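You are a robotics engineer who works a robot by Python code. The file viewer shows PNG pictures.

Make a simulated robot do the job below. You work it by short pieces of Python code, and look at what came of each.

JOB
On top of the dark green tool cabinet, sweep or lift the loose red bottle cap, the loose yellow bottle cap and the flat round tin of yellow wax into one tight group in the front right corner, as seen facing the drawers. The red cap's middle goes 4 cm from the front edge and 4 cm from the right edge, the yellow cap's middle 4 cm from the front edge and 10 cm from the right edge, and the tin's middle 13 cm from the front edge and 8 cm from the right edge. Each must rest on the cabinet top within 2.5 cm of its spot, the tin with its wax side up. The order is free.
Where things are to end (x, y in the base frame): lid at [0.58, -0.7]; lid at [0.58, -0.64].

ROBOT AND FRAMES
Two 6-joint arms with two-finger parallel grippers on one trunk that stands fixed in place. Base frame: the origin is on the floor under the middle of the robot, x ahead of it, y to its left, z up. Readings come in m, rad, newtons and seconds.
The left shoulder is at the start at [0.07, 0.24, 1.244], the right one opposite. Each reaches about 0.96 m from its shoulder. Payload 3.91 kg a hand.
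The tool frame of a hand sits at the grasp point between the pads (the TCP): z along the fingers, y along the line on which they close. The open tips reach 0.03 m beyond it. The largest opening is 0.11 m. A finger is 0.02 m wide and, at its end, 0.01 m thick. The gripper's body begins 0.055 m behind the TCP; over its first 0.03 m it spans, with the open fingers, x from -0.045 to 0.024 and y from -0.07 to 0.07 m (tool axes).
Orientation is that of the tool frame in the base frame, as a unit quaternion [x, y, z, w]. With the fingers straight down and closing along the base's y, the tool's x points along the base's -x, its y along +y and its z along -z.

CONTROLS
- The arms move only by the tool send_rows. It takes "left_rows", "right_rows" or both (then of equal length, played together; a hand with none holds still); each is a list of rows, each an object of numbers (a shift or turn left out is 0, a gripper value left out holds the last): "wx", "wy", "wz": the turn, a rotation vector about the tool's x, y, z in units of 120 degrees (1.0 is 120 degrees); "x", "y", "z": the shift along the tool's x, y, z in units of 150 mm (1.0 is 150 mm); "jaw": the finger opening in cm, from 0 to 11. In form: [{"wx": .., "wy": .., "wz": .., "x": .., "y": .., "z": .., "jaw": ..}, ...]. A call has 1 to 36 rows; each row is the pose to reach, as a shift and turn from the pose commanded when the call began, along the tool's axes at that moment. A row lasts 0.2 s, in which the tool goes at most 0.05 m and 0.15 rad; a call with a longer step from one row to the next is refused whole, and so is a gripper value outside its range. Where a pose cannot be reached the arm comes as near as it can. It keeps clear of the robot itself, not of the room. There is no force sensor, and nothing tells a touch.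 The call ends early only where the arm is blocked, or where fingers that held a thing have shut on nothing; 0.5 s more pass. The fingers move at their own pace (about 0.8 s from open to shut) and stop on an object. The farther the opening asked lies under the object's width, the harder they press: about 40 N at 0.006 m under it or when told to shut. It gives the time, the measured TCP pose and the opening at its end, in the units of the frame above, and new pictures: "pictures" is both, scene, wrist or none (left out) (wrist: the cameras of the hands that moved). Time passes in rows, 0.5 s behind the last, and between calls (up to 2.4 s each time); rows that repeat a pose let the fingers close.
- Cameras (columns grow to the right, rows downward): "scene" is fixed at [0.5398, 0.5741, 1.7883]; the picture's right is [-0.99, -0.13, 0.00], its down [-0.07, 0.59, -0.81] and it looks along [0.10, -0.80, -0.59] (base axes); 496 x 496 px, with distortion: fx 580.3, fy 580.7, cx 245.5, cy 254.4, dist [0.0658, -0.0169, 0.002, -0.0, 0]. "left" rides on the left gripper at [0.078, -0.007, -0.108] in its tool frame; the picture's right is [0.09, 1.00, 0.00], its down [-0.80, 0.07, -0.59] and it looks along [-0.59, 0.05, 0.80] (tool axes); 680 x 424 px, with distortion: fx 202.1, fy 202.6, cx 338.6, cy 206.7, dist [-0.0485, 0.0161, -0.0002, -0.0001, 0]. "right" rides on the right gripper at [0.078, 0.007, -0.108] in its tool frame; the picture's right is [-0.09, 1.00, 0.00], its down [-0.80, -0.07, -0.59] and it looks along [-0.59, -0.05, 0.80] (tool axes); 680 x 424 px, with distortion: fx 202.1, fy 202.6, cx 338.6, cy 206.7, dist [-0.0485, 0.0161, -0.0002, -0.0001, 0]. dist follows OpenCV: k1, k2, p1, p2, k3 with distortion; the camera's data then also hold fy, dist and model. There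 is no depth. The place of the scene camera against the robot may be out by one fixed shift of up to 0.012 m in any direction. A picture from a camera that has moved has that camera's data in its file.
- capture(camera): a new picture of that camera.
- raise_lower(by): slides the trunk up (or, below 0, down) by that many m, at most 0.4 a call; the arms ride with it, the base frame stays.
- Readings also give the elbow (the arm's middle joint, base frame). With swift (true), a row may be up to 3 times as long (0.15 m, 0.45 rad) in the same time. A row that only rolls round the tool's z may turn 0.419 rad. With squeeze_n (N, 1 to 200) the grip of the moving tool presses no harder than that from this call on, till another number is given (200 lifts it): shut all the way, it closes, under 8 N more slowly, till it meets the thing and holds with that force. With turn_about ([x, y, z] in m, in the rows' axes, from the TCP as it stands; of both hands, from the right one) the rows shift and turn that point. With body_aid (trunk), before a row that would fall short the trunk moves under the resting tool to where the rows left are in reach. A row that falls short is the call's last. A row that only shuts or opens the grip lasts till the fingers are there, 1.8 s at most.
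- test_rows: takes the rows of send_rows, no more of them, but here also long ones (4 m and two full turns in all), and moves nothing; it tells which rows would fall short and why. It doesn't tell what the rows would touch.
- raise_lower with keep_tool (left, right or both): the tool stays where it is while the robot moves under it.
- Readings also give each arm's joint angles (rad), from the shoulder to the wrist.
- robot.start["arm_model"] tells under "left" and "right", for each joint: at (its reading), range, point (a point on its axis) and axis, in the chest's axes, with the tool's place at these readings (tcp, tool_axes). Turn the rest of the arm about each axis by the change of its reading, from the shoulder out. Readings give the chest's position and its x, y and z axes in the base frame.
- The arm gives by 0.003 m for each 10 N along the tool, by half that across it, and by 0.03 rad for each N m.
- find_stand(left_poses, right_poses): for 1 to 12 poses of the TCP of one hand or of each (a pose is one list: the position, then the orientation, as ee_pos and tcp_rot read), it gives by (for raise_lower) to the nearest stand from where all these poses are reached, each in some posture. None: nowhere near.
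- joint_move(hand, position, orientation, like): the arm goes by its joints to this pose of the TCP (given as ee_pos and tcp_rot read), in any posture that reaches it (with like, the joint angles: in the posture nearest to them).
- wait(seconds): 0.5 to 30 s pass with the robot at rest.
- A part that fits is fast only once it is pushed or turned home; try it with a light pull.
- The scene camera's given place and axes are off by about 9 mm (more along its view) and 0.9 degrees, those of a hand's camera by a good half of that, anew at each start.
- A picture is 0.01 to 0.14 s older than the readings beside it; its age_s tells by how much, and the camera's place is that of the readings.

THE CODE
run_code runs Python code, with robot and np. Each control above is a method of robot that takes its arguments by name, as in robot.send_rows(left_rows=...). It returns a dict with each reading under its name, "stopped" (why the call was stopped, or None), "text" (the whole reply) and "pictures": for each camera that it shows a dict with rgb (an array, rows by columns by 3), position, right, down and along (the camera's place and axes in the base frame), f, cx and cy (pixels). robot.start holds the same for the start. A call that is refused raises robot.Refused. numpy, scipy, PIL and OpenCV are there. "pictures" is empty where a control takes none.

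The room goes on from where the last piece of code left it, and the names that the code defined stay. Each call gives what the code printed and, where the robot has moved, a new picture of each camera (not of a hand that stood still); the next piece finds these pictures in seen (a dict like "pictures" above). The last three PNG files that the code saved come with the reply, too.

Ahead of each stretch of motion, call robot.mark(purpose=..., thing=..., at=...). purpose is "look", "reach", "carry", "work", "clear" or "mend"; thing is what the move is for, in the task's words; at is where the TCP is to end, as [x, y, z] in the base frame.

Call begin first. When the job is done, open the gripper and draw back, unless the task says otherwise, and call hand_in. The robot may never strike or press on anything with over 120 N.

Request:
begin()

```text
The code runs in /workdir/runs/start0.
t: 0.0
left_ee_pos: [0.4496, 0.3786, 1.1326]
left_tcp_rot: [0.0, 1.0, 0.0, 0.0]
left_finger_gap: 0.11
left_joint angles: [-0.309, 2.515, 0.0, 2.129, 2.295, -0.84, 0.429]
left_elbow: [0.1897, 0.4806, 1.5547]
right_ee_pos: [0.2905, -0.4073, 1.2481]
right_tcp_rot: [-0.001, 1.0, 0.0, 0.0]
right_finger_gap: 0.11
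right_joint angles: [0.604, 1.787, 0.0, 2.349, -0.993, 1.854, -2.346]
right_elbow: [0.0341, -0.6403, 1.3279]
trunk travel left (down, up): [-0.739, 0.201]
chest position: [0.0019, -0.0001, 1.2432]
chest axes: [[1.0, 0.0, -0.0017], [0.0, 1.0, 0.0005], [0.0017, -0.0005, 1.0]]
at 0 s; pictures: scene, right, left
```

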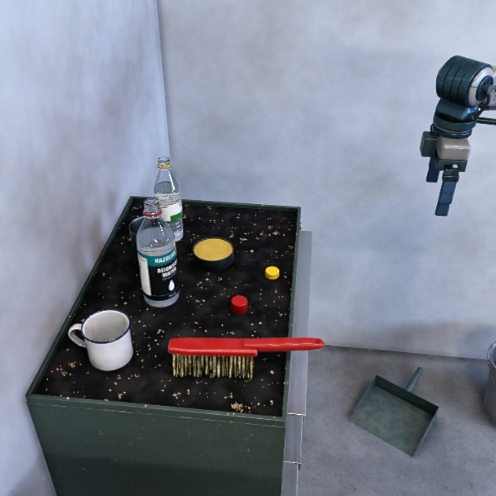

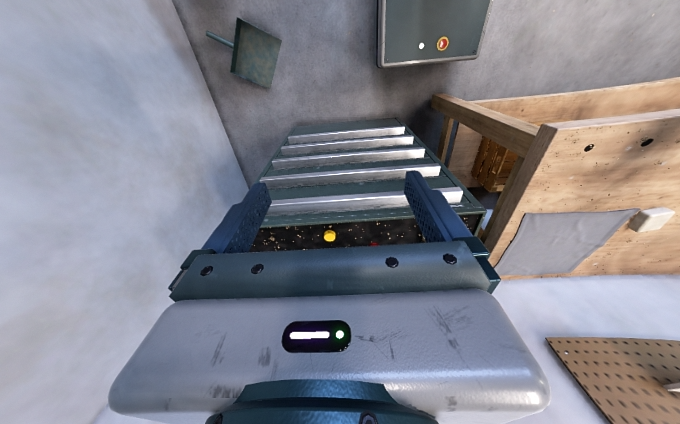

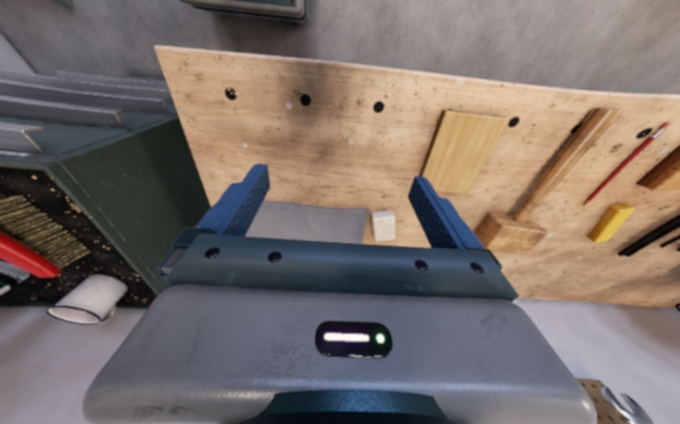

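```python
from PIL import Image
import cv2
s=robot.start
print({k:(v if k not in('pictures','text') else '') for k,v in s.items()})
for c,p in s['pictures'].items():
    print(c,{k:v for k,v in p.items() if k!='rgb'})
im=s['pictures']['scene']['rgb']
Image.fromarray(im[140:440,10:340]).resize((1320,1200),Image.LANCZOS).save('a.png')
im=s['pictures']['right']['rgb']
Image.fromarray(im[100:280,220:520]).resize((1500,900),Image.LANCZOS).save('b.png')
```

```text
{'stopped': None, 'text': '', 't': 0.0, 'left_ee_pos': [0.4496, 0.3786, 1.1326], 'left_tcp_rot': [0.0, 1.0, 0.0, 0.0], 'left_finger_gap': 0.11, 'left_joint angles': [-0.309, 2.515, 0.0, 2.129, 2.295, -0.84, 0.429], 'left_elbow': [0.1897, 0.4806, 1.5547], 'right_ee_pos': [0.2905, -0.4073, 1.2481], 'right_tcp_rot': [-0.001, 1.0, 0.0, 0.0], 'right_finger_gap': 0.11, 'right_joint angles': [0.604, 1.787, 0.0, 2.349, -0.993, 1.854, -2.346], 'right_elbow': [0.0341, -0.6403, 1.3279], 'trunk travel left (down, up)': [-0.739, 0.201], 'chest position': [0.0019, -0.0001, 1.2432], 'chest axes': [[1.0, 0.0, -0.0017], [0.0, 1.0, 0.0005], [0.0017, -0.0005, 1.0]], 'pictures': '', 'arm_model': {'left': {'at': [-0.3084, 2.51572, 0.0, 2.1293, 2.29476, -0.8402, 0.42987], 'range': [[-1.15192, 2.96706], [-0.40143, 2.56563], [0.0, 0.0], [0.03491, 2.51327], [-2.86234, 2.86234], [-2.00713, 2.00713], [-3.00197, 3.00197]], 'point': [[0.0678, 0.1664, 0.0007], [0.0678, 0.2406, 0.0007], [0.0979, 0.3127, 0.0957], [0.1872, 0.4809, 0.3113], [0.2797, 0.455, 0.2446], [0.4458, 0.379, 0.0817], [0.446, 0.3789, 0.0267]], 'axis': [[0.0, -1.0, 0.0005], [0.9533, -0.0001, -0.3019], [0.0, 0.0, 0.0], [-0.1769, 0.8102, -0.5589], [-0.6788, 0.3108, 0.6654], [-0.4169, -0.909, -0.0007], [-0.0027, 0.0005, 1.0]], 'slides': [False, False, False, False, False, False, False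], 'tcp': [0.4463, 0.3789, -0.1083], 'tool_axes': [[-1.0, 0.0, -0.0027], [0.0, 1.0, -0.0005], [0.0027, -0.0005, -1.0]]}, 'right': {'at': [0.60423, 1.78739, 0.0, 2.34974, -0.99327, 1.85389, -2.3459], 'range': [[-1.15192, 2.96706], [-0.40143, 2.56563], [0.0, 0.0], [0.03491, 2.51327], [-2.86234, 2.86234], [-2.00713, 2.00713], [-3.00197, 3.00197]], 'point': [[0.0678, -0.1652, 0.0009], [0.0678, -0.2394, 0.0009], [0.0528, -0.3595, 0.0227], [0.0341, -0.6398, 0.0849], [0.1212, -0.5747, 0.1278], [0.2854, -0.4067, 0.1966], [0.2856, -0.4067, 0.1416]], 'axis': [[0.0, -1.0, 0.0005], [-0.8219, -0.0003, -0.5696], [0.0, 0.0, 0.0], [-0.5563, 0.2152, 0.8026], [0.6709, 0.6862, 0.281], [-0.7145, 0.6996, -0.0027], [0.0031, -0.0006, -1.0]], 'slides': [False, False, False, False, False, False, False], 'tcp': [0.286, -0.4068, 0.0066], 'tool_axes': [[-1.0, -0.0003, -0.0031], [-0.0003, 1.0, -0.0006], [0.0031, -0.0006, -1.0]]}}}
scene {'position': array([0.5398, 0.5741, 1.7883]), 'right': array([-0.9921, -0.1255,  0.    ]), 'down': array([-0.0742,  0.5862, -0.8068]), 'along': array([ 0.1013, -0.8004, -0.5908]), 'f': 580.3, 'cx': 245.5, 'cy': 254.4, 'fy': 580.7, 'dist': array([ 0.0658, -0.0169,  0.002 , -0.    ,  0.    ]), 'model': 'radial', 'age_s': 0.073}
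right {'position': array([ 0.2139, -0.4014,  1.3568]), 'right': array([8.760e-02, 9.961e-01, 4.000e-04]), 'down': array([ 0.8006, -0.0707,  0.595 ]), 'along': array([ 0.5927, -0.0518, -0.8037]), 'f': 202.1, 'cx': 338.6, 'cy': 206.7, 'fy': 202.6, 'dist': array([-0.0485,  0.0161, -0.0002, -0.0001,  0.    ]), 'model': 'radial', 'age_s': 0.028}
left {'position': array([0.3727, 0.3716, 1.2415]), 'right': array([-0.0875,  0.9961,  0.0018]), 'down': array([0.8012, 0.0693, 0.5944]), 'along': array([ 0.5919,  0.0534, -0.8042]), 'f': 202.1, 'cx': 338.6, 'cy': 206.7, 'fy': 202.6, 'dist': array([-0.0485,  0.0161, -0.0002, -0.0001,  0.    ]), 'model': 'radial', 'age_s': 0.021}
at 0 s; pictures: a.png, b.png
```

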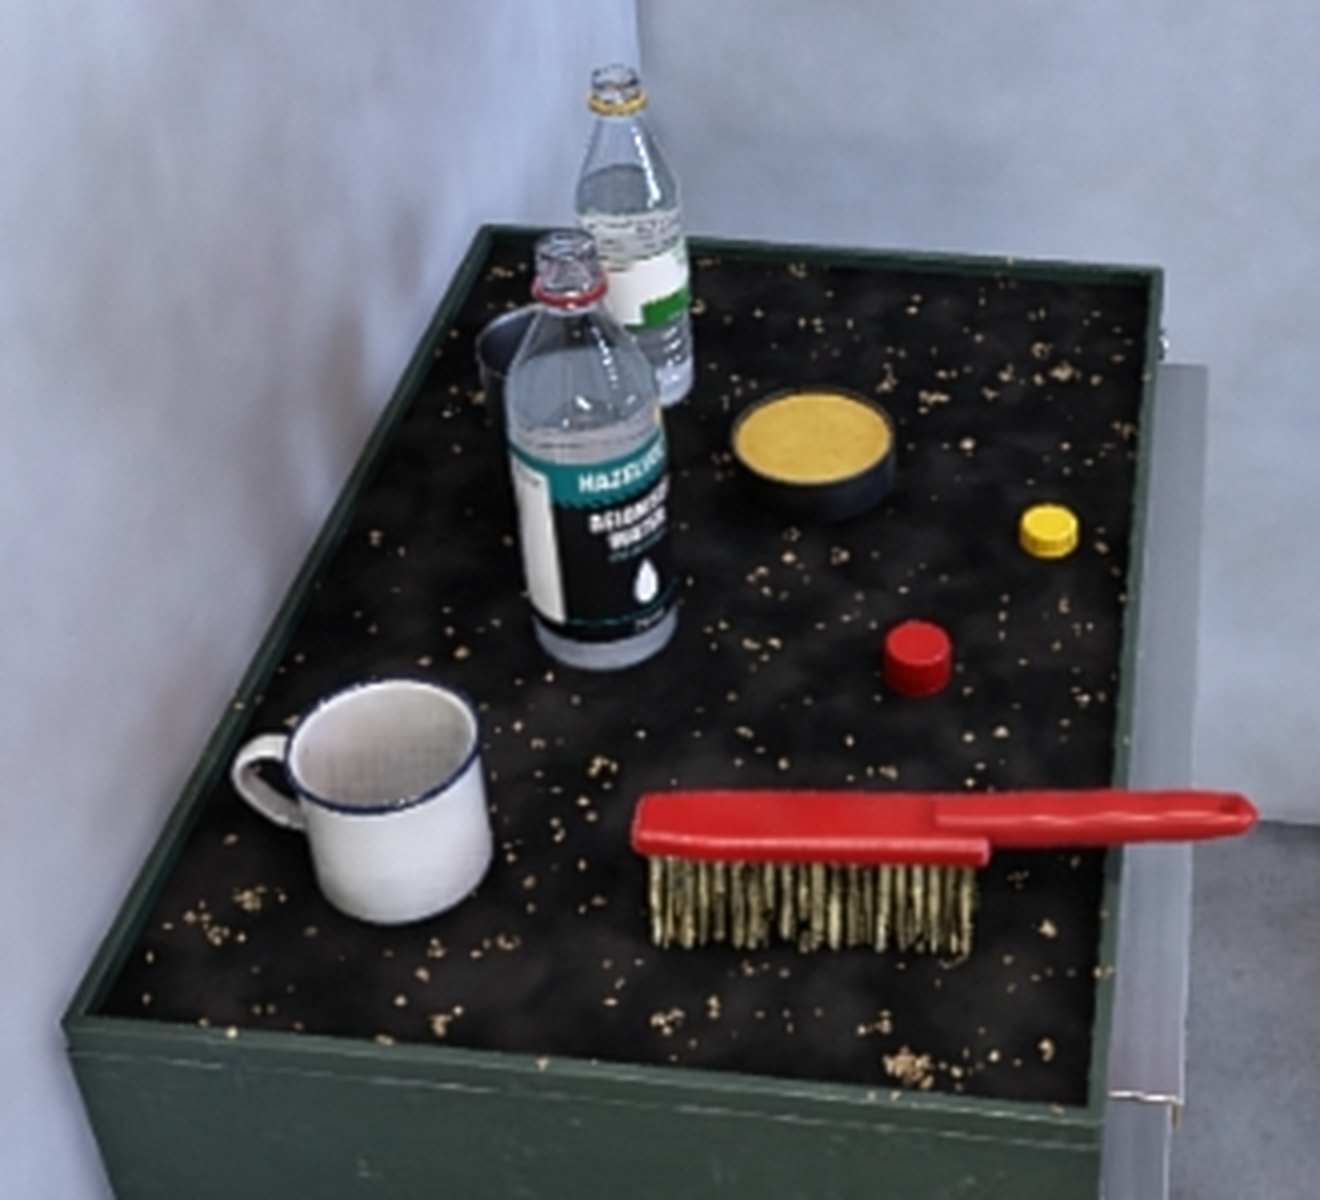

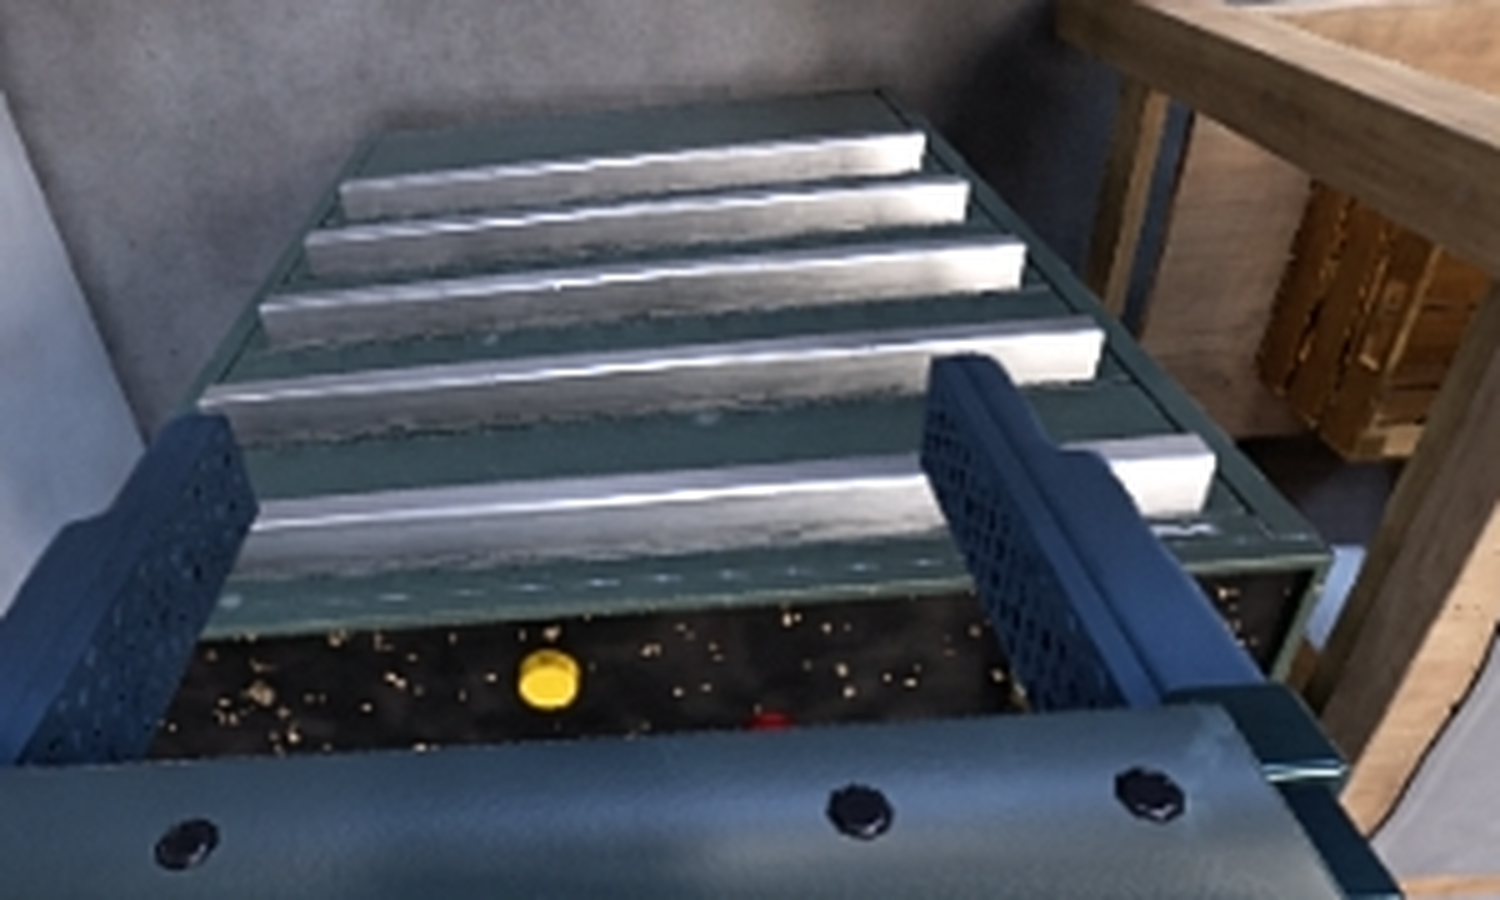

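```python
from scipy.spatial.transform import Rotation as R
def K(p): return np.array([[p['f'],0,p['cx']],[0,p.get('fy',p['f']),p['cy']],[0,0,1]])
def ray(p,u,v):
    n=cv2.undistortPointsIter(np.array([[[u,v]]],float),K(p),np.array(p['dist']),None,None,(3,100,1e-9))[0,0]
    d=n[0]*np.array(p['right'])+n[1]*np.array(p['down'])+np.array(p['along'])
    return np.array(p['position']),d/np.linalg.norm(d)
def onz(p,u,v,z):
    o,d=ray(p,u,v); return o+d*(z-o[2])/d[2]
def proj(p,X):
    X=np.atleast_2d(X)-np.array(p['position'])
    M=np.array([p['right'],p['down'],p['along']])
    return cv2.projectPoints((X@M.T).astype(float),np.zeros(3),np.zeros(3),K(p),np.array(p['dist']))[0][:,0]
def tri(rs):
    A=np.zeros((3,3));b=np.zeros(3)
    for o,d in rs:
        P=np.eye(3)-np.outer(d,d);A+=P;b+=P@o
    X=np.linalg.solve(A,b)
    return X,[float(np.linalg.norm(np.cross(X-o,d))) for o,d in rs]
np.set_printoptions(precision=4,suppress=True)
S0=s['pictures']['scene'];R0=s['pictures']['right'];L0=s['pictures']['left']
def sc(x,y): return (10+x/4-.5+.125,140+y/4-.5+.125)
def rc(x,y): return (220+x/5-.5+.1,100+y/5-.5+.1)
print('yellow top',tri([ray(S0,*sc(1049,523)),ray(R0,*rc(549,688))]))
print('corner FL',tri([ray(S0,*sc(1103,1112)),ray(R0,*rc(1333,556))]))
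print('corner FL',tri([ray(S0,*sc(1103,1112)),ray(R0,*rc(1333,556)),ray(L0,52,163)]))
for z in (0.96,0.98,1.0,1.02):
    print(z)
    for n,q in dict(FL=(1103,1112),FR=(1162,268),BR=(482,226),BL=(63,1020),yel=(1049,523),red=(918,644),tin=(813,437)).items():
        print(n,onz(S0,*sc(*q),z))
Image.fromarray(L0['rgb'][60:340,0:240]).resize((960,1120),Image.LANCZOS).save('a.png')
```

```text
yellow top (array([ 0.606 , -0.4644,  0.9733]), [0.008961626756205168, 0.00896162675620504])
corner FL (array([ 0.5478, -0.0668,  0.9729]), [0.005690584287832416, 0.005690584287832483])
corner FL (array([ 0.5457, -0.0654,  0.964 ]), [0.011966398554305946, 0.005301419124060504, 0.01259663419143951])
0.96
FL [ 0.5528 -0.081   0.96  ]
FR [ 0.562  -0.7848  0.96  ]
BR [ 1.0359 -0.7808  0.96  ]
BL [ 1.0213 -0.0756  0.96  ]
yel [ 0.613  -0.4934  0.96  ]
red [ 0.6742 -0.3774  0.96  ]
tin [ 0.7639 -0.5607  0.96  ]
0.98
FL [ 0.5525 -0.0652  0.98  ]
FR [ 0.5615 -0.752   0.98  ]
BR [ 1.0239 -0.7481  0.98  ]
BL [ 1.0097 -0.0599  0.98  ]
yel [ 0.6112 -0.4676  0.98  ]
red [ 0.671  -0.3544  0.98  ]
tin [ 0.7585 -0.5333  0.98  ]
1.0
FL [ 0.5522 -0.0493  1.    ]
FR [ 0.561  -0.7192  1.    ]
BR [ 1.0119 -0.7154  1.    ]
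BL [ 0.9981 -0.0442  1.    ]
yel [ 0.6095 -0.4418  1.    ]
red [ 0.6677 -0.3315  1.    ]
tin [ 0.7531 -0.5059  1.    ]
1.02
FL [ 0.5519 -0.0335  1.02  ]
FR [ 0.5604 -0.6864  1.02  ]
BR [ 0.9999 -0.6827  1.02  ]
BL [ 0.9865 -0.0285  1.02  ]
yel [ 0.6077 -0.416   1.02  ]
red [ 0.6645 -0.3085  1.02  ]
tin [ 0.7477 -0.4785  1.02  ]
at 0 s; pictures: a.png
```

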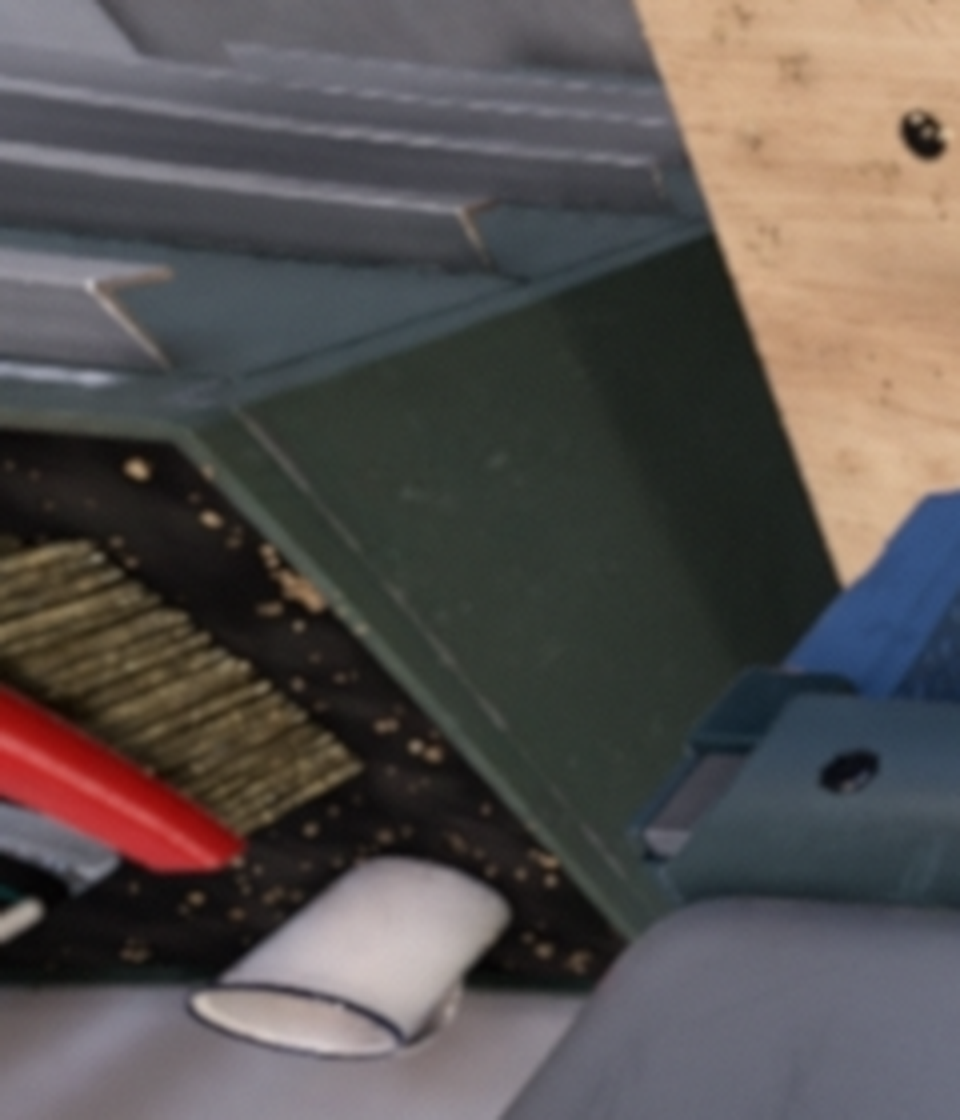

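```python
p=np.array(s['right_ee_pos'])
tips=np.array([p+[dx,dy,-0.03] for dy in(-0.06,0.06) for dx in (-0.01,0.01)])
uv=proj(S0,tips);print(uv)
def show(pic,box,k,pts=None,name='a.png',gamma=1):
    x0,y0,x1,y1=box
    a=pic['rgb'][y0:y1,x0:x1]
    if gamma!=1: a=(255*(a/255.)**gamma).astype(np.uint8)
    a=cv2.resize(a,None,fx=k,fy=k,interpolation=cv2.INTER_CUBIC)
    if pts is not None:
        for u,v in pts:
            if abs(u)<5000 and abs(v)<5000: cv2.circle(a,(int(round((u-x0+.5)*k-.5)),int(round((v-y0+.5)*k-.5))),2,(0,255,255),-1)
    Image.fromarray(a).save(name)
show(S0,(396,110,496,230),8,uv)
for n,q,z in [('bottle1 base',(606,630),0.97),('bottle2 base',(645,385),0.97),('brush tip',(1255,812),1.04),('brush end',(635,820),1.04)]:
    print(n,onz(S0,*sc(*q),z))
for n,a,b,z in [('tin',(730,437),(896,440),1.0),('red',(885,645),(951,647),.99),('yel',(1021,524),(1078,526),.98)]:
    print(n,np.linalg.norm(onz(S0,*sc(*a),z)-onz(S0,*sc(*b),z)))
q=[0,1,0,0]
print(robot.find_stand(right_poses=[[0.655,-0.35,1.0]+q,[0.58,-0.70,1.0]+q,[0.745,-0.52,1.0]+q,[0.745,-0.52,1.1]+q,[0.67,-0.66,1.0]+q,[0.67,-0.66,1.12]+q])['text'])
```

```text
[[443.7775 187.4515]
 [433.17   186.8473]
 [453.6152 220.5675]
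 [441.9988 219.819 ]]
bottle1 base [ 0.8417 -0.3565  0.97  ]
bottle2 base [ 0.8745 -0.5887  0.97  ]
brush tip [ 0.495  -0.1905  1.04  ]
brush end [ 0.7711 -0.1505  1.04  ]
tin 0.0967119091058271
red 0.034644259807813535
yel 0.03230946451705461
by: None
at 0 s; pictures: scene, a.png
```

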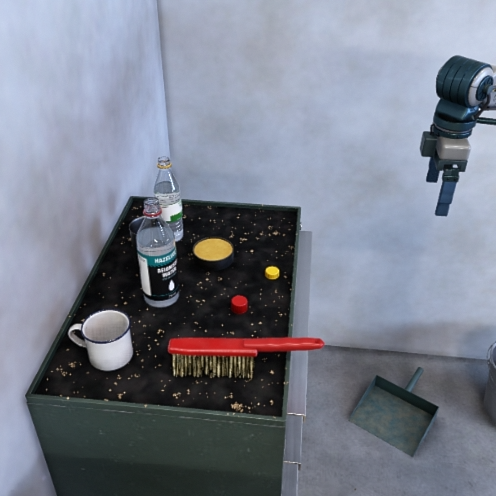

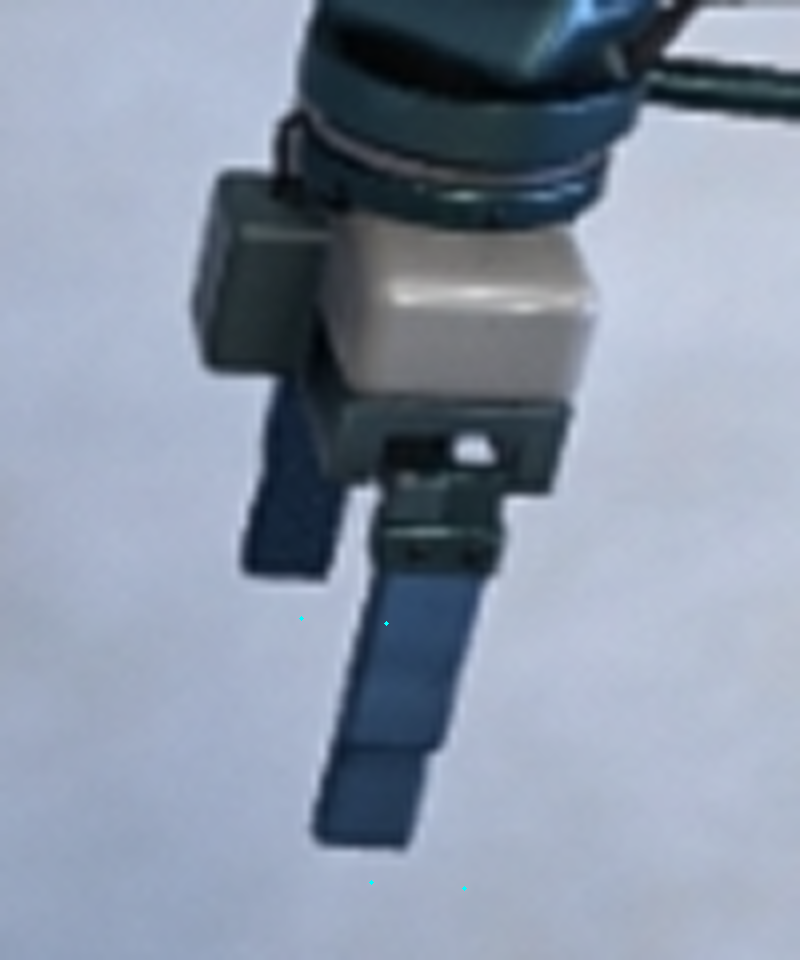

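```python
def fixscene(p):
    p=dict(p);p['cx']=p['cx']-7;p['cy']=p['cy']-5;return p
S=fixscene(S0)
print('yellow top',tri([ray(S,*sc(1049,523)),ray(R0,*rc(549,688))]))
print('corner FL',tri([ray(S,*sc(1103,1112)),ray(R0,*rc(1333,556)),ray(L0,188/4-.4,60+428/4-.4)]))
for z in (0.97,0.98,0.99):
  for n,qq in dict(FL=(1103,1112),FR=(1162,268),BR=(482,226),BL=(63,1020),yel=(1049,523),red=(918,644),tin=(813,437)).items():
        print(n,onz(S,*sc(*qq),z))
for P in [[0.655,-0.35,1.0],[0.58,-0.70,1.0],[0.58,-0.70,1.1],[0.745,-0.52,1.0],[0.745,-0.52,1.1],[0.67,-0.66,1.0],[0.67,-0.66,1.12]]:
    print(P,robot.find_stand(right_poses=[P+q])['text'])
```

```text
yellow top (array([ 0.5944, -0.4593,  0.9738]), [1.703375529584532e-06, 1.7033755300971926e-06])
corner FL (array([ 0.5417, -0.0631,  0.967 ]), [0.003237425097524461, 0.003557250685994215, 0.0047513294164507605])
FL [ 0.5402 -0.0643  0.97  ]
FR [ 0.5421 -0.7454  0.97  ]
BR [ 1.0035 -0.741   0.97  ]
BL [ 0.9985 -0.0584  0.97  ]
yel [ 0.5947 -0.464   0.97  ]
red [ 0.6556 -0.3517  0.97  ]
tin [ 0.7411 -0.5289  0.97  ]
FL [ 0.5402 -0.0565  0.98  ]
FR [ 0.5421 -0.7293  0.98  ]
BR [ 0.9979 -0.725   0.98  ]
BL [ 0.9929 -0.0507  0.98  ]
yel [ 0.594  -0.4513  0.98  ]
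red [ 0.6542 -0.3404  0.98  ]
tin [ 0.7387 -0.5155  0.98  ]
FL [ 0.5402 -0.0487  0.99  ]
FR [ 0.542  -0.7132  0.99  ]
BR [ 0.9922 -0.7089  0.99  ]
BL [ 0.9873 -0.043   0.99  ]
yel [ 0.5934 -0.4387  0.99  ]
red [ 0.6528 -0.3291  0.99  ]
tin [ 0.7362 -0.502   0.99  ]
[0.655, -0.35, 1.0] by: 0.2
[0.58, -0.7, 1.0] by: 0.0
[0.58, -0.7, 1.1] by: 0.0
[0.745, -0.52, 1.0] by: None
[0.745, -0.52, 1.1] by: None
[0.67, -0.66, 1.0] by: None
[0.67, -0.66, 1.12] by: None
at 0 s; pictures: scene
```

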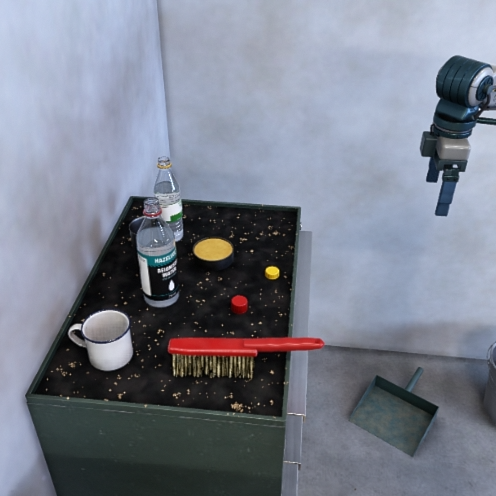

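```python
from scipy.optimize import least_squares
am=s['arm_model']['right']
at=np.array(am['at']);pts=np.array(am['point']);ax=np.array(am['axis']);rng=np.array(am['range'])
idx=[0,1,3,4,5,6]
chest=np.array(s['chest position']);CA=np.array(s['chest axes']).T
def fk(qj,dz=0):
    Rm=np.eye(3);t=np.zeros(3);js=[]
    for i in range(7):
        js.append(CA@(Rm@pts[i]+t)+chest+[0,0,dz])
        if i==2: continue
        Ri=R.from_rotvec(ax[i]/np.linalg.norm(ax[i])*(qj[i]-at[i])).as_matrix()
        t=t+Rm@(pts[i]-Ri@pts[i]);Rm=Rm@Ri
    return CA@(Rm@np.array(am['tcp'])+t)+chest+[0,0,dz],CA@Rm@np.array(am['tool_axes']).T,js
print(fk(at)[:2])
def ik(P,Rt,q0,dz=0):
    def f(x):
        qq=np.zeros(7);qq[idx]=x
        p,Rm,_=fk(qq,dz)
        return np.r_[p-P,0.3*R.from_matrix(Rm@Rt.T).as_rotvec()]
    r=least_squares(f,np.clip(np.array(q0)[idx],rng[idx,0]+1e-3,rng[idx,1]-1e-3),bounds=(rng[idx,0],rng[idx,1]))
    qq=np.zeros(7);qq[idx]=r.x
    return qq,np.linalg.norm(r.fun)
RD=R.from_quat([0,1,0,0]).as_matrix()
def ori(lean=0,yaw=0):
    # lean: fingers point forward(+x) by lean deg, then yaw about z
    return (R.from_euler('z',yaw,degrees=True)*R.from_euler('y',-lean,degrees=True)).as_matrix()@RD
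print(ori(20)[:,2])
for dz in (0,0.1,0.2):
  for lean in (0,15,30):
    print('dz',dz,'lean',lean)
    for P in [[0.655,-0.34,1.0],[0.655,-0.34,1.08],[0.594,-0.46,1.0],[0.58,-0.70,1.0],[0.737,-0.505,1.0],[0.737,-0.505,1.06],[0.67,-0.66,1.0]]:
        qq,e=ik(np.array(P),ori(lean),at,dz);print('  ',P,qq.round(2),round(e,4),fk(qq,dz)[2][3].round(2))
```

```text
(array([ 0.2879, -0.4069,  1.2491]), array([[-1.    , -0.0003,  0.0014],
       [-0.0003,  1.    , -0.0001],
       [-0.0014, -0.0001, -1.    ]]))
[ 0.342   0.     -0.9397]
dz 0 lean 0
   [0.655, -0.34, 1.0] [ 0.68  0.29  0.    1.52 -2.76  2.01 -3.  ] 0.083 [ 0.33 -0.36  0.95]
   [0.655, -0.34, 1.08] [ 0.77  0.33  0.    1.53 -2.68  2.01 -3.  ] 0.1192 [ 0.35 -0.37  0.98]
   [0.594, -0.46, 1.0] [ 0.52  0.68  0.    1.68 -2.37  2.01 -3.  ] 0.0587 [ 0.25 -0.5   0.98]
   [0.58, -0.7, 1.0] [ 0.41  1.07  0.    1.49 -2.12  1.81 -3.  ] 0.1069 [ 0.17 -0.6   1.07]
   [0.737, -0.505, 1.0] [ 0.87  0.46  0.    1.2  -2.71  2.01 -3.  ] 0.1052 [ 0.37 -0.42  1.02]
   [0.737, -0.505, 1.06] [ 0.95  0.47  0.    1.19 -2.69  2.01 -3.  ] 0.1093 [ 0.38 -0.42  1.05]
   [0.67, -0.66, 1.0] [ 0.67  0.8   0.    1.34 -2.4   1.93 -3.  ] 0.1335 [ 0.26 -0.53  1.03]
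dz 0 lean 15
   [0.655, -0.34, 1.0] [ 0.63  0.3   0.    1.7  -2.77  2.01 -3.  ] 0.0324 [ 0.32 -0.36  0.94]
   [0.655, -0.34, 1.08] [ 0.72  0.34  0.    1.71 -2.7   2.01 -3.  ] 0.0614 [ 0.34 -0.38  0.97]
   [0.594, -0.46, 1.0] [ 0.52  0.65  0.    1.76 -2.44  1.97 -3.  ] 0.0058 [ 0.25 -0.49  0.97]
   [0.58, -0.7, 1.0] [ 0.23  1.21  0.    1.55 -2.01  1.45 -3.  ] 0.0794 [ 0.12 -0.62  1.11]
   [0.737, -0.505, 1.0] [ 0.76  0.51  0.    1.37 -2.65  1.82 -3.  ] 0.0858 [ 0.33 -0.44  1.  ]
   [0.737, -0.505, 1.06] [-0.83  2.57  0.    1.47 -0.69  0.45 -3.  ] 0.0747 [ 0.34 -0.46  1.46]
   [0.67, -0.66, 1.0] [ 0.55  0.88  0.    1.44 -2.33  1.66 -3.  ] 0.1077 [ 0.22 -0.55  1.03]
dz 0 lean 30
   [0.655, -0.34, 1.0] [ 0.54  0.32  0.    1.84 -2.79  1.83 -3.  ] 0.0169 [ 0.29 -0.37  0.92]
   [0.655, -0.34, 1.08] [ 0.7   0.33  0.    1.85 -2.77  2.   -3.  ] 0.0123 [ 0.33 -0.37  0.96]
   [0.594, -0.46, 1.0] [ 0.38  0.76  0.    1.88 -2.39  1.65 -2.93] 0.0 [ 0.2  -0.52  0.97]
   [0.58, -0.7, 1.0] [-0.59  1.92  0.    1.52 -1.37  0.45 -3.  ] 0.0408 [ 0.16 -0.63  1.35]
   [0.737, -0.505, 1.0] [ 0.65  0.56  0.    1.49 -2.61  1.58 -3.  ] 0.0664 [ 0.29 -0.46  0.98]
   [0.737, -0.505, 1.06] [ 0.74  0.58  0.    1.51 -2.57  1.68 -3.  ] 0.0643 [ 0.32 -0.46  1.  ]
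   [0.67, -0.66, 1.0] [ 0.42  0.95  0.    1.51 -2.27  1.36 -3.  ] 0.0832 [ 0.19 -0.57  1.04]
dz 0.1 lean 0
   [0.655, -0.34, 1.0] [ 0.61  0.24  0.    1.46 -2.85  2.01 -3.  ] 0.0496 [ 0.31 -0.34  1.03]
   [0.655, -0.34, 1.08] [ 0.67  0.28  0.    1.51 -2.78  2.01 -3.  ] 0.0744 [ 0.33 -0.35  1.05]
   [0.594, -0.46, 1.0] [ 0.45  0.56  0.    1.61 -2.53  2.01 -3.  ] 0.0402 [ 0.24 -0.46  1.04]
   [0.58, -0.7, 1.0] [ 0.28  1.    0.    1.45 -2.22  1.66 -3.  ] 0.115 [ 0.15 -0.58  1.14]
   [0.737, -0.505, 1.0] [ 0.77  0.41  0.    1.13 -2.79  1.85 -3.  ] 0.1106 [ 0.35 -0.4   1.09]
   [0.737, -0.505, 1.06] [ 0.83  0.44  0.    1.18 -2.73  1.96 -3.  ] 0.1068 [ 0.36 -0.41  1.11]
   [0.67, -0.66, 1.0] [ 0.55  0.74  0.    1.29 -2.49  1.76 -3.  ] 0.1399 [ 0.24 -0.52  1.1 ]
dz 0.1 lean 15
   [0.655, -0.34, 1.0] [ 0.51  0.27  0.    1.64 -2.84  1.86 -3.  ] 0.0367 [ 0.28 -0.35  1.01]
   [0.655, -0.34, 1.08] [ 0.61  0.29  0.    1.69 -2.79  2.01 -3.  ] 0.0297 [ 0.31 -0.36  1.03]
   [0.594, -0.46, 1.0] [ 0.35  0.62  0.    1.72 -2.51  1.76 -3.  ] 0.0199 [ 0.2  -0.48  1.04]
   [0.58, -0.7, 1.0] [ 0.14  1.09  0.    1.51 -2.15  1.33 -3.  ] 0.0889 [ 0.12 -0.6   1.16]
   [0.737, -0.505, 1.0] [ 0.65  0.46  0.    1.3  -2.73  1.64 -3.  ] 0.0923 [ 0.31 -0.42  1.06]
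   [0.737, -0.505, 1.06] [ 0.71  0.5   0.    1.35 -2.67  1.75 -3.  ] 0.0879 [ 0.32 -0.43  1.08]
   [0.67, -0.66, 1.0] [ 0.43  0.81  0.    1.39 -2.43  1.5  -3.  ] 0.1152 [ 0.21 -0.54  1.1 ]
dz 0.1 lean 30
   [0.655, -0.34, 1.0] [ 0.39  0.29  0.    1.76 -2.84  1.61 -3.  ] 0.0272 [ 0.24 -0.36  0.99]
   [0.655, -0.34, 1.08] [ 0.51  0.32  0.    1.83 -2.8   1.79 -3.  ] 0.0186 [ 0.28 -0.37  1.01]
   [0.594, -0.46, 1.0] [ 0.23  0.68  0.    1.79 -2.49  1.45 -3.  ] 0.0007 [ 0.16 -0.5   1.04]
   [0.58, -0.7, 1.0] [-0.02  1.19  0.    1.54 -2.08  0.96 -3.  ] 0.0658 [ 0.09 -0.62  1.19]
   [0.737, -0.505, 1.0] [ 0.53  0.51  0.    1.42 -2.69  1.39 -3.  ] 0.0746 [ 0.27 -0.44  1.04]
   [0.737, -0.505, 1.06] [ 0.59  0.55  0.    1.47 -2.64  1.51 -3.  ] 0.0691 [ 0.28 -0.45  1.06]
   [0.67, -0.66, 1.0] [ 0.32  0.86  0.    1.45 -2.39  1.21 -3.  ] 0.0927 [ 0.17 -0.55  1.1 ]
dz 0.2 lean 0
   [0.655, -0.34, 1.0] [ 0.52  0.22  0.    1.36 -2.86  1.86 -3.  ] 0.0579 [ 0.29 -0.33  1.11]
   [0.655, -0.34, 1.08] [ 0.59  0.23  0.    1.45 -2.86  2.01 -3.  ] 0.0485 [ 0.31 -0.33  1.12]
   [0.594, -0.46, 1.0] [ 0.35  0.49  0.    1.51 -2.64  1.83 -3.  ] 0.0583 [ 0.21 -0.43  1.11]
   [0.58, -0.7, 1.0] [ 0.22  0.88  0.    1.37 -2.37  1.52 -3.  ] 0.1307 [ 0.15 -0.55  1.19]
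   [0.737, -0.505, 1.0] [ 0.71  0.37  0.    0.99 -2.86  1.63 -3.  ] 0.1186 [ 0.33 -0.39  1.17]
   [0.737, -0.505, 1.06] [ 0.75  0.39  0.    1.07 -2.83  1.76 -3.  ] 0.1135 [ 0.34 -0.4   1.18]
   [0.67, -0.66, 1.0] [ 0.49  0.65  0.    1.18 -2.63  1.58 -3.  ] 0.1516 [ 0.24 -0.49  1.17]
dz 0.2 lean 15
   [0.655, -0.34, 1.0] [ 0.4   0.24  0.    1.52 -2.86  1.64 -3.  ] 0.0492 [ 0.24 -0.34  1.09]
   [0.655, -0.34, 1.08] [ 0.48  0.26  0.    1.62 -2.85  1.82 -3.  ] 0.0389 [ 0.27 -0.34  1.1 ]
   [0.594, -0.46, 1.0] [ 0.24  0.54  0.    1.62 -2.61  1.56 -3.  ] 0.0405 [ 0.17 -0.45  1.11]
   [0.58, -0.7, 1.0] [ 0.1   0.94  0.    1.43 -2.32  1.23 -3.  ] 0.1067 [ 0.11 -0.57  1.21]
   [0.737, -0.505, 1.0] [ 0.59  0.39  0.    1.14 -2.85  1.43 -3.  ] 0.1016 [ 0.3  -0.4   1.14]
   [0.737, -0.505, 1.06] [ 0.62  0.44  0.    1.25 -2.77  1.56 -3.  ] 0.0959 [ 0.3  -0.41  1.15]
   [0.67, -0.66, 1.0] [ 0.37  0.7   0.    1.28 -2.57  1.34 -3.  ] 0.1288 [ 0.2  -0.5   1.16]
dz 0.2 lean 30
   [0.655, -0.34, 1.0] [ 0.28  0.27  0.    1.63 -2.86  1.37 -3.  ] 0.0415 [ 0.2  -0.35  1.07]
   [0.655, -0.34, 1.08] [ 0.36  0.28  0.    1.74 -2.86  1.56 -3.  ] 0.0296 [ 0.23 -0.35  1.08]
   [0.594, -0.46, 1.0] [ 0.12  0.58  0.    1.69 -2.61  1.26 -3.  ] 0.0242 [ 0.13 -0.46  1.11]
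   [0.58, -0.7, 1.0] [-0.01  0.99  0.    1.45 -2.29  0.91 -3.  ] 0.0866 [ 0.09 -0.58  1.22]
   [0.737, -0.505, 1.0] [ 0.47  0.42  0.    1.26 -2.82  1.19 -3.  ] 0.0857 [ 0.26 -0.41  1.12]
   [0.737, -0.505, 1.06] [ 0.5   0.48  0.    1.37 -2.74  1.31 -3.  ] 0.0789 [ 0.26 -0.43  1.13]
   [0.67, -0.66, 1.0] [ 0.27  0.74  0.    1.33 -2.54  1.06 -3.  ] 0.1087 [ 0.17 -0.52  1.16]
at 0 s; pictures: none, as the robot has not moved
```

```python
qd=np.array([0.5,0.4,0,1.5,-2.6,1.7,-2.6])
PP=[[0.654,-0.34,0.995],[0.63,-0.34,1.10],[0.594,-0.46,0.995],[0.594,-0.46,1.08],[0.58,-0.70,0.995],[0.58,-0.64,0.995],[0.737,-0.505,0.995],[0.737,-0.505,1.08],[0.67,-0.66,0.995]]
for dz in (0.1,0.18):
  for lean,yaw in ((0,-45),(10,-40),(15,-35),(20,-30)):
    print('dz',dz,'lean',lean,'yaw',yaw)
    for P in PP:
        qq,e=ik(np.array(P),ori(lean,yaw),qd,dz);print('  ',P,qq.round(2),round(e,4),'margin',np.min(np.minimum(qq-rng[:,0],rng[:,1]-qq)[idx]).round(2))
```

```text
dz 0.1 lean 0 yaw -45
   [0.654, -0.34, 0.995] [ 0.63  0.24  0.    1.41 -2.86  2.01 -2.37] 0.0209 margin 0.0
   [0.63, -0.34, 1.1] [ 0.65  0.29  0.    1.56 -2.8   2.01 -2.34] 0.0836 margin 0.0
   [0.594, -0.46, 0.995] [ 0.51  0.51  0.    1.5  -2.64  2.01 -2.39] 0.0054 margin 0.0
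   [0.594, -0.46, 1.08] [ 0.53  0.62  0.    1.61 -2.47  2.01 -2.31] 0.0479 margin 0.0
   [0.58, -0.7, 0.995] [ 0.68  0.8   0.    0.94 -2.53  1.76 -2.81] 0.0 margin 0.2
   [0.58, -0.64, 0.995] [ 0.58  0.77  0.    1.15 -2.49  1.83 -2.65] 0.0 margin 0.18
   [0.737, -0.505, 0.995] [ 0.94  0.41  0.    0.77 -2.86  1.74 -2.64] 0.0135 margin 0.0
   [0.737, -0.505, 1.08] [ 1.01  0.43  0.    0.88 -2.86  1.91 -2.63] 0.0143 margin 0.0
   [0.67, -0.66, 0.995] [ 0.99  0.62  0.    0.57 -2.81  1.65 -2.87] 0.0 margin 0.05
dz 0.1 lean 10 yaw -40
   [0.654, -0.34, 0.995] [ 0.56  0.27  0.    1.54 -2.86  1.95 -2.46] 0.0412 margin 0.0
   [0.63, -0.34, 1.1] [ 0.6   0.3   0.    1.69 -2.86  2.01 -2.44] 0.0624 margin 0.0
   [0.594, -0.46, 0.995] [ 0.45  0.5   0.    1.62 -2.75  1.93 -2.47] 0.0 margin 0.08
   [0.594, -0.46, 1.08] [ 0.52  0.58  0.    1.7  -2.64  2.01 -2.43] 0.0236 margin 0.0
   [0.58, -0.7, 0.995] [ 0.53  0.85  0.    1.12 -2.48  1.62 -2.79] 0.0 margin 0.21
   [0.58, -0.64, 0.995] [ 0.46  0.81  0.    1.31 -2.49  1.69 -2.66] 0.0 margin 0.32
   [0.737, -0.505, 0.995] [ 0.82  0.43  0.    0.98 -2.86  1.67 -2.69] 0.0209 margin 0.0
   [0.737, -0.505, 1.08] [ 0.9   0.44  0.    1.07 -2.86  1.84 -2.68] 0.021 margin 0.0
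   [0.67, -0.66, 0.995] [ 0.81  0.65  0.    0.85 -2.76  1.59 -2.87] 0.0 margin 0.11
dz 0.1 lean 15 yaw -35
   [0.654, -0.34, 0.995] [ 0.52  0.29  0.    1.6  -2.86  1.88 -2.54] 0.0479 margin 0.0
   [0.63, -0.34, 1.1] [ 0.58  0.31  0.    1.75 -2.86  2.01 -2.52] 0.0518 margin 0.0
   [0.594, -0.46, 0.995] [ 0.4   0.51  0.    1.67 -2.77  1.85 -2.54] 0.0 margin 0.09
   [0.594, -0.46, 1.08] [ 0.51  0.56  0.    1.75 -2.7   2.01 -2.51] 0.0071 margin 0.0
   [0.58, -0.7, 0.995] [ 0.46  0.88  0.    1.2  -2.44  1.53 -2.83] 0.0 margin 0.17
   [0.58, -0.64, 0.995] [ 0.4   0.84  0.    1.37 -2.47  1.6  -2.7 ] 0.0 margin 0.3
   [0.737, -0.505, 0.995] [ 0.77  0.43  0.    1.06 -2.86  1.61 -2.76] 0.0204 margin 0.0
   [0.737, -0.505, 1.08] [ 0.86  0.45  0.    1.15 -2.86  1.78 -2.75] 0.0199 margin 0.0
   [0.67, -0.66, 0.995] [ 0.74  0.67  0.    0.95 -2.72  1.53 -2.91] 0.0 margin 0.09
dz 0.1 lean 20 yaw -30
   [0.654, -0.34, 0.995] [ 0.48  0.3   0.    1.65 -2.86  1.81 -2.63] 0.051 margin 0.0
   [0.63, -0.34, 1.1] [ 0.56  0.32  0.    1.81 -2.86  2.01 -2.6 ] 0.0427 margin 0.0
   [0.594, -0.46, 0.995] [ 0.36  0.53  0.    1.73 -2.78  1.77 -2.6 ] 0.0 margin 0.08
   [0.594, -0.46, 1.08] [ 0.48  0.57  0.    1.8  -2.72  1.96 -2.58] 0.0 margin 0.05
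   [0.58, -0.7, 0.995] [ 0.39  0.92  0.    1.26 -2.39  1.42 -2.87] 0.0 margin 0.13
   [0.58, -0.64, 0.995] [ 0.33  0.87  0.    1.43 -2.44  1.49 -2.74] 0.0 margin 0.26
   [0.737, -0.505, 0.995] [ 0.73  0.44  0.    1.13 -2.86  1.55 -2.83] 0.017 margin 0.0
   [0.737, -0.505, 1.08] [ 0.81  0.46  0.    1.22 -2.86  1.72 -2.82] 0.0157 margin 0.0
   [0.67, -0.66, 0.995] [ 0.67  0.69  0.    1.03 -2.67  1.46 -2.96] 0.0 margin 0.04
dz 0.18 lean 0 yaw -45
   [0.654, -0.34, 0.995] [ 0.56  0.23  0.    1.31 -2.86  1.87 -2.4 ] 0.0227 margin 0.0
   [0.63, -0.34, 1.1] [ 0.58  0.26  0.    1.51 -2.86  2.01 -2.36] 0.0386 margin 0.0
   [0.594, -0.46, 0.995] [ 0.44  0.46  0.    1.39 -2.71  1.86 -2.44] 0.0 margin 0.15
   [0.594, -0.46, 1.08] [ 0.51  0.52  0.    1.51 -2.63  2.01 -2.39] 0.0081 margin 0.0
   [0.58, -0.7, 0.995] [ 0.66  0.74  0.    0.78 -2.57  1.58 -2.86] 0.0 margin 0.14
   [0.58, -0.64, 0.995] [ 0.54  0.71  0.    1.02 -2.54  1.67 -2.7 ] 0.0 margin 0.3
   [0.737, -0.505, 0.995] [ 0.92  0.39  0.    0.6  -2.86  1.54 -2.68] 0.0167 margin 0.0
   [0.737, -0.505, 1.08] [ 0.95  0.41  0.    0.78 -2.86  1.75 -2.64] 0.0134 margin 0.0
   [0.67, -0.66, 0.995] [ 1.06  0.58  0.    0.24 -2.86  1.37 -2.93] 0.0014 margin 0.0
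dz 0.18 lean 10 yaw -40
   [0.654, -0.34, 0.995] [ 0.48  0.26  0.    1.43 -2.86  1.76 -2.48] 0.0469 margin 0.0
   [0.63, -0.34, 1.1] [ 0.53  0.28  0.    1.65 -2.86  2.01 -2.44] 0.0352 margin 0.0
   [0.594, -0.46, 0.995] [ 0.37  0.46  0.    1.51 -2.8   1.75 -2.5 ] 0.0 margin 0.06
   [0.594, -0.46, 1.08] [ 0.45  0.51  0.    1.63 -2.74  1.94 -2.47] 0.0 margin 0.07
   [0.58, -0.7, 0.995] [ 0.5   0.78  0.    0.99 -2.53  1.46 -2.84] 0.0 margin 0.16
   [0.58, -0.64, 0.995] [ 0.42  0.74  0.    1.19 -2.55  1.53 -2.7 ] 0.0 margin 0.3
   [0.737, -0.505, 0.995] [ 0.78  0.4   0.    0.84 -2.86  1.48 -2.72] 0.0237 margin 0.0
   [0.737, -0.505, 1.08] [ 0.83  0.43  0.    0.99 -2.86  1.68 -2.69] 0.0208 margin 0.0
   [0.67, -0.66, 0.995] [ 0.8   0.6   0.    0.67 -2.78  1.4  -2.9 ] 0.0 margin 0.09
dz 0.18 lean 15 yaw -35
   [0.654, -0.34, 0.995] [ 0.44  0.27  0.    1.49 -2.86  1.69 -2.57] 0.0538 margin 0.0
   [0.63, -0.34, 1.1] [ 0.5   0.3   0.    1.71 -2.86  1.97 -2.52] 0.0408 margin 0.0
   [0.594, -0.46, 0.995] [ 0.33  0.46  0.    1.56 -2.83  1.67 -2.57] 0.0 margin 0.03
   [0.594, -0.46, 1.08] [ 0.41  0.52  0.    1.68 -2.77  1.86 -2.54] 0.0 margin 0.09
   [0.58, -0.7, 0.995] [ 0.43  0.8   0.    1.07 -2.49  1.38 -2.88] 0.0 margin 0.12
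   [0.58, -0.64, 0.995] [ 0.35  0.76  0.    1.25 -2.53  1.45 -2.75] 0.0 margin 0.25
   [0.737, -0.505, 0.995] [ 0.73  0.41  0.    0.92 -2.86  1.43 -2.78] 0.0235 margin 0.0
   [0.737, -0.505, 1.08] [ 0.78  0.43  0.    1.07 -2.86  1.63 -2.76] 0.0203 margin 0.0
   [0.67, -0.66, 0.995] [ 0.72  0.62  0.    0.79 -2.74  1.35 -2.95] 0.0 margin 0.06
dz 0.18 lean 20 yaw -30
   [0.654, -0.34, 0.995] [ 0.4   0.28  0.    1.54 -2.86  1.61 -2.66] 0.0571 margin 0.0
   [0.63, -0.34, 1.1] [ 0.46  0.31  0.    1.76 -2.86  1.9  -2.6 ] 0.044 margin 0.0
   [0.594, -0.46, 0.995] [ 0.28  0.47  0.    1.61 -2.84  1.59 -2.63] 0.0 margin 0.02
   [0.594, -0.46, 1.08] [ 0.36  0.53  0.    1.73 -2.78  1.78 -2.6 ] 0.0 margin 0.09
   [0.58, -0.7, 0.995] [ 0.36  0.83  0.    1.13 -2.45  1.28 -2.93] 0.0 margin 0.07
   [0.58, -0.64, 0.995] [ 0.29  0.78  0.    1.31 -2.51  1.34 -2.79] 0.0 margin 0.21
   [0.737, -0.505, 0.995] [ 0.68  0.41  0.    0.99 -2.86  1.37 -2.85] 0.0205 margin 0.0
   [0.737, -0.505, 1.08] [ 0.73  0.44  0.    1.14 -2.86  1.56 -2.83] 0.0169 margin 0.0
   [0.67, -0.66, 0.995] [ 0.64  0.64  0.    0.88 -2.69  1.28 -3.  ] 0.0 margin 0.0
at 0 s; pictures: none, as the robot has not moved
```

```python
qn=np.array([0.5,0.3,0,1.5,0.3,-1.8,0.0])
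dz=0.19
for P in PP+[[0.58,-0.70,1.08]]:
    qq,e=ik(np.array(P),ori(15,0),qn,dz);print('  ',P,qq.round(2),round(e,4),'margin',np.min(np.minimum(qq-rng[:,0],rng[:,1]-qq)[idx]).round(2),fk(qq,dz)[2][3].round(2))
H=np.array([0.62,-0.345,1.10])
qh,e=ik(H,ori(15),qn,dz);print(qh,e)
for a in np.linspace(0,1,11):
    p_,Rm,js=fk(at+(qh-at)*a,dz);print(round(a,1),p_.round(3),Rm[:,2].round(2),js[3].round(2),js[5].round(2))
qq15=list(R.from_matrix(ori(15)).as_quat())
print(robot.find_stand(right_poses=[list(P)+qq15 for P in PP])['text'])
```

```text
[0.654, -0.34, 0.995] [ 0.44  0.22  0.    1.46  0.21 -1.64 -0.02] 0.0 margin 0.37 [ 0.26 -0.33  1.08]
   [0.63, -0.34, 1.1] [ 0.49  0.26  0.    1.69  0.27 -1.92  0.03] 0.0 margin 0.09 [ 0.27 -0.35  1.09]
   [0.594, -0.46, 0.995] [ 0.3   0.52  0.    1.54  0.52 -1.58 -0.02] 0.0 margin 0.43 [ 0.19 -0.44  1.1 ]
   [0.594, -0.46, 1.08] [ 0.37  0.59  0.    1.66  0.59 -1.76  0.05] 0.0 margin 0.25 [ 0.21 -0.47  1.12]
   [0.58, -0.7, 0.995] [ 0.45  0.82  0.    0.97  0.83 -1.34 -0.44] 0.0 margin 0.67 [ 0.21 -0.54  1.19]
   [0.58, -0.64, 0.995] [ 0.35  0.79  0.    1.18  0.8  -1.39 -0.28] 0.0 margin 0.62 [ 0.19 -0.53  1.17]
   [0.737, -0.505, 0.995] [ 0.76  0.41  0.    0.84  0.37 -1.38 -0.27] 0.0 margin 0.62 [ 0.34 -0.4   1.17]
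   [0.737, -0.505, 1.08] [ 0.79  0.44  0.    1.01  0.38 -1.58 -0.23] 0.0 margin 0.43 [ 0.35 -0.42  1.19]
   [0.67, -0.66, 0.995] [ 0.74  0.64  0.    0.69  0.58 -1.31 -0.5 ] 0.0 margin 0.65 [ 0.31 -0.49  1.21]
   [0.58, -0.7, 1.08] [ 0.46  0.91  0.    1.12  0.89 -1.49 -0.35] 0.0 margin 0.52 [ 0.2  -0.56  1.22]
[ 0.4695  0.2845  0.      1.7212  0.2969 -1.9226  0.0448] 2.5111302544430306e-10
0.0 [ 0.288 -0.407  1.439] [ 0. -0. -1.] [ 0.04 -0.64  1.52] [ 0.29 -0.41  1.63]
0.1 [ 0.344 -0.333  1.452] [ 0.15  0.5  -0.85] [ 0.07 -0.65  1.47] [ 0.32 -0.43  1.61]
0.2 [ 0.394 -0.285  1.505] [ 0.25  0.85 -0.46] [ 0.11 -0.65  1.42] [ 0.35 -0.45  1.59]
0.3 [ 0.445 -0.282  1.572] [0.36 0.93 0.03] [ 0.14 -0.64  1.36] [ 0.38 -0.46  1.57]
0.4 [ 0.503 -0.328  1.621] [0.5  0.74 0.46] [ 0.17 -0.62  1.31] [ 0.41 -0.47  1.53]
0.5 [ 0.567 -0.402  1.621] [0.67 0.35 0.66] [ 0.19 -0.59  1.26] [ 0.44 -0.47  1.5 ]
0.6 [ 0.629 -0.473  1.561] [ 0.83 -0.06  0.56] [ 0.22 -0.56  1.22] [ 0.47 -0.46  1.46]
0.7 [ 0.676 -0.511  1.45 ] [ 0.92 -0.34  0.2 ] [ 0.24 -0.51  1.18] [ 0.5  -0.45  1.41]
0.8 [ 0.694 -0.498  1.313] [ 0.87 -0.4  -0.29] [ 0.25 -0.47  1.14] [ 0.53 -0.42  1.37]
0.9 [ 0.674 -0.436  1.187] [ 0.64 -0.25 -0.72] [ 0.26 -0.41  1.11] [ 0.55 -0.39  1.32]
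1.0 [ 0.62  -0.345  1.1  ] [ 0.26 -0.   -0.97] [ 0.27 -0.35  1.09] [ 0.57 -0.34  1.28]
by: None
at 0 s; pictures: scene
```

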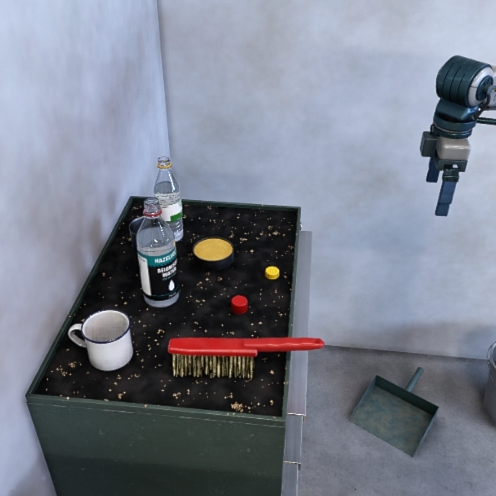

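```python
def Q(Rm): return [float(x) for x in R.from_matrix(Rm).as_quat()]
for lean,yaw in ((15,0),(25,0),(20,-25)):
    print(lean,yaw)
    for P in PP:
        print('  ',P,robot.find_stand(right_poses=[list(P)+Q(ori(lean,yaw))])['text'])
```

```text
15 0
   [0.654, -0.34, 0.995] by: 0.1
   [0.63, -0.34, 1.1] by: 0.2
   [0.594, -0.46, 0.995] by: 0.0
   [0.594, -0.46, 1.08] by: 0.0
   [0.58, -0.7, 0.995] by: 0.0
   [0.58, -0.64, 0.995] by: 0.0
   [0.737, -0.505, 0.995] by: 0.0
   [0.737, -0.505, 1.08] by: 0.0
   [0.67, -0.66, 0.995] by: 0.0
25 0
   [0.654, -0.34, 0.995] by: 0.0
   [0.63, -0.34, 1.1] by: 0.1
   [0.594, -0.46, 0.995] by: 0.0
   [0.594, -0.46, 1.08] by: 0.0
   [0.58, -0.7, 0.995] by: 0.0
   [0.58, -0.64, 0.995] by: 0.0
   [0.737, -0.505, 0.995] by: 0.0
   [0.737, -0.505, 1.08] by: 0.0
   [0.67, -0.66, 0.995] by: 0.0
20 -25
   [0.654, -0.34, 0.995] by: 0.1
   [0.63, -0.34, 1.1] by: 0.2
   [0.594, -0.46, 0.995] by: 0.0
   [0.594, -0.46, 1.08] by: 0.0
   [0.58, -0.7, 0.995] by: 0.0
   [0.58, -0.64, 0.995] by: 0.0
   [0.737, -0.505, 0.995] by: 0.0
   [0.737, -0.505, 1.08] by: 0.0
   [0.67, -0.66, 0.995] by: 0.0
at 0 s; pictures: scene
```

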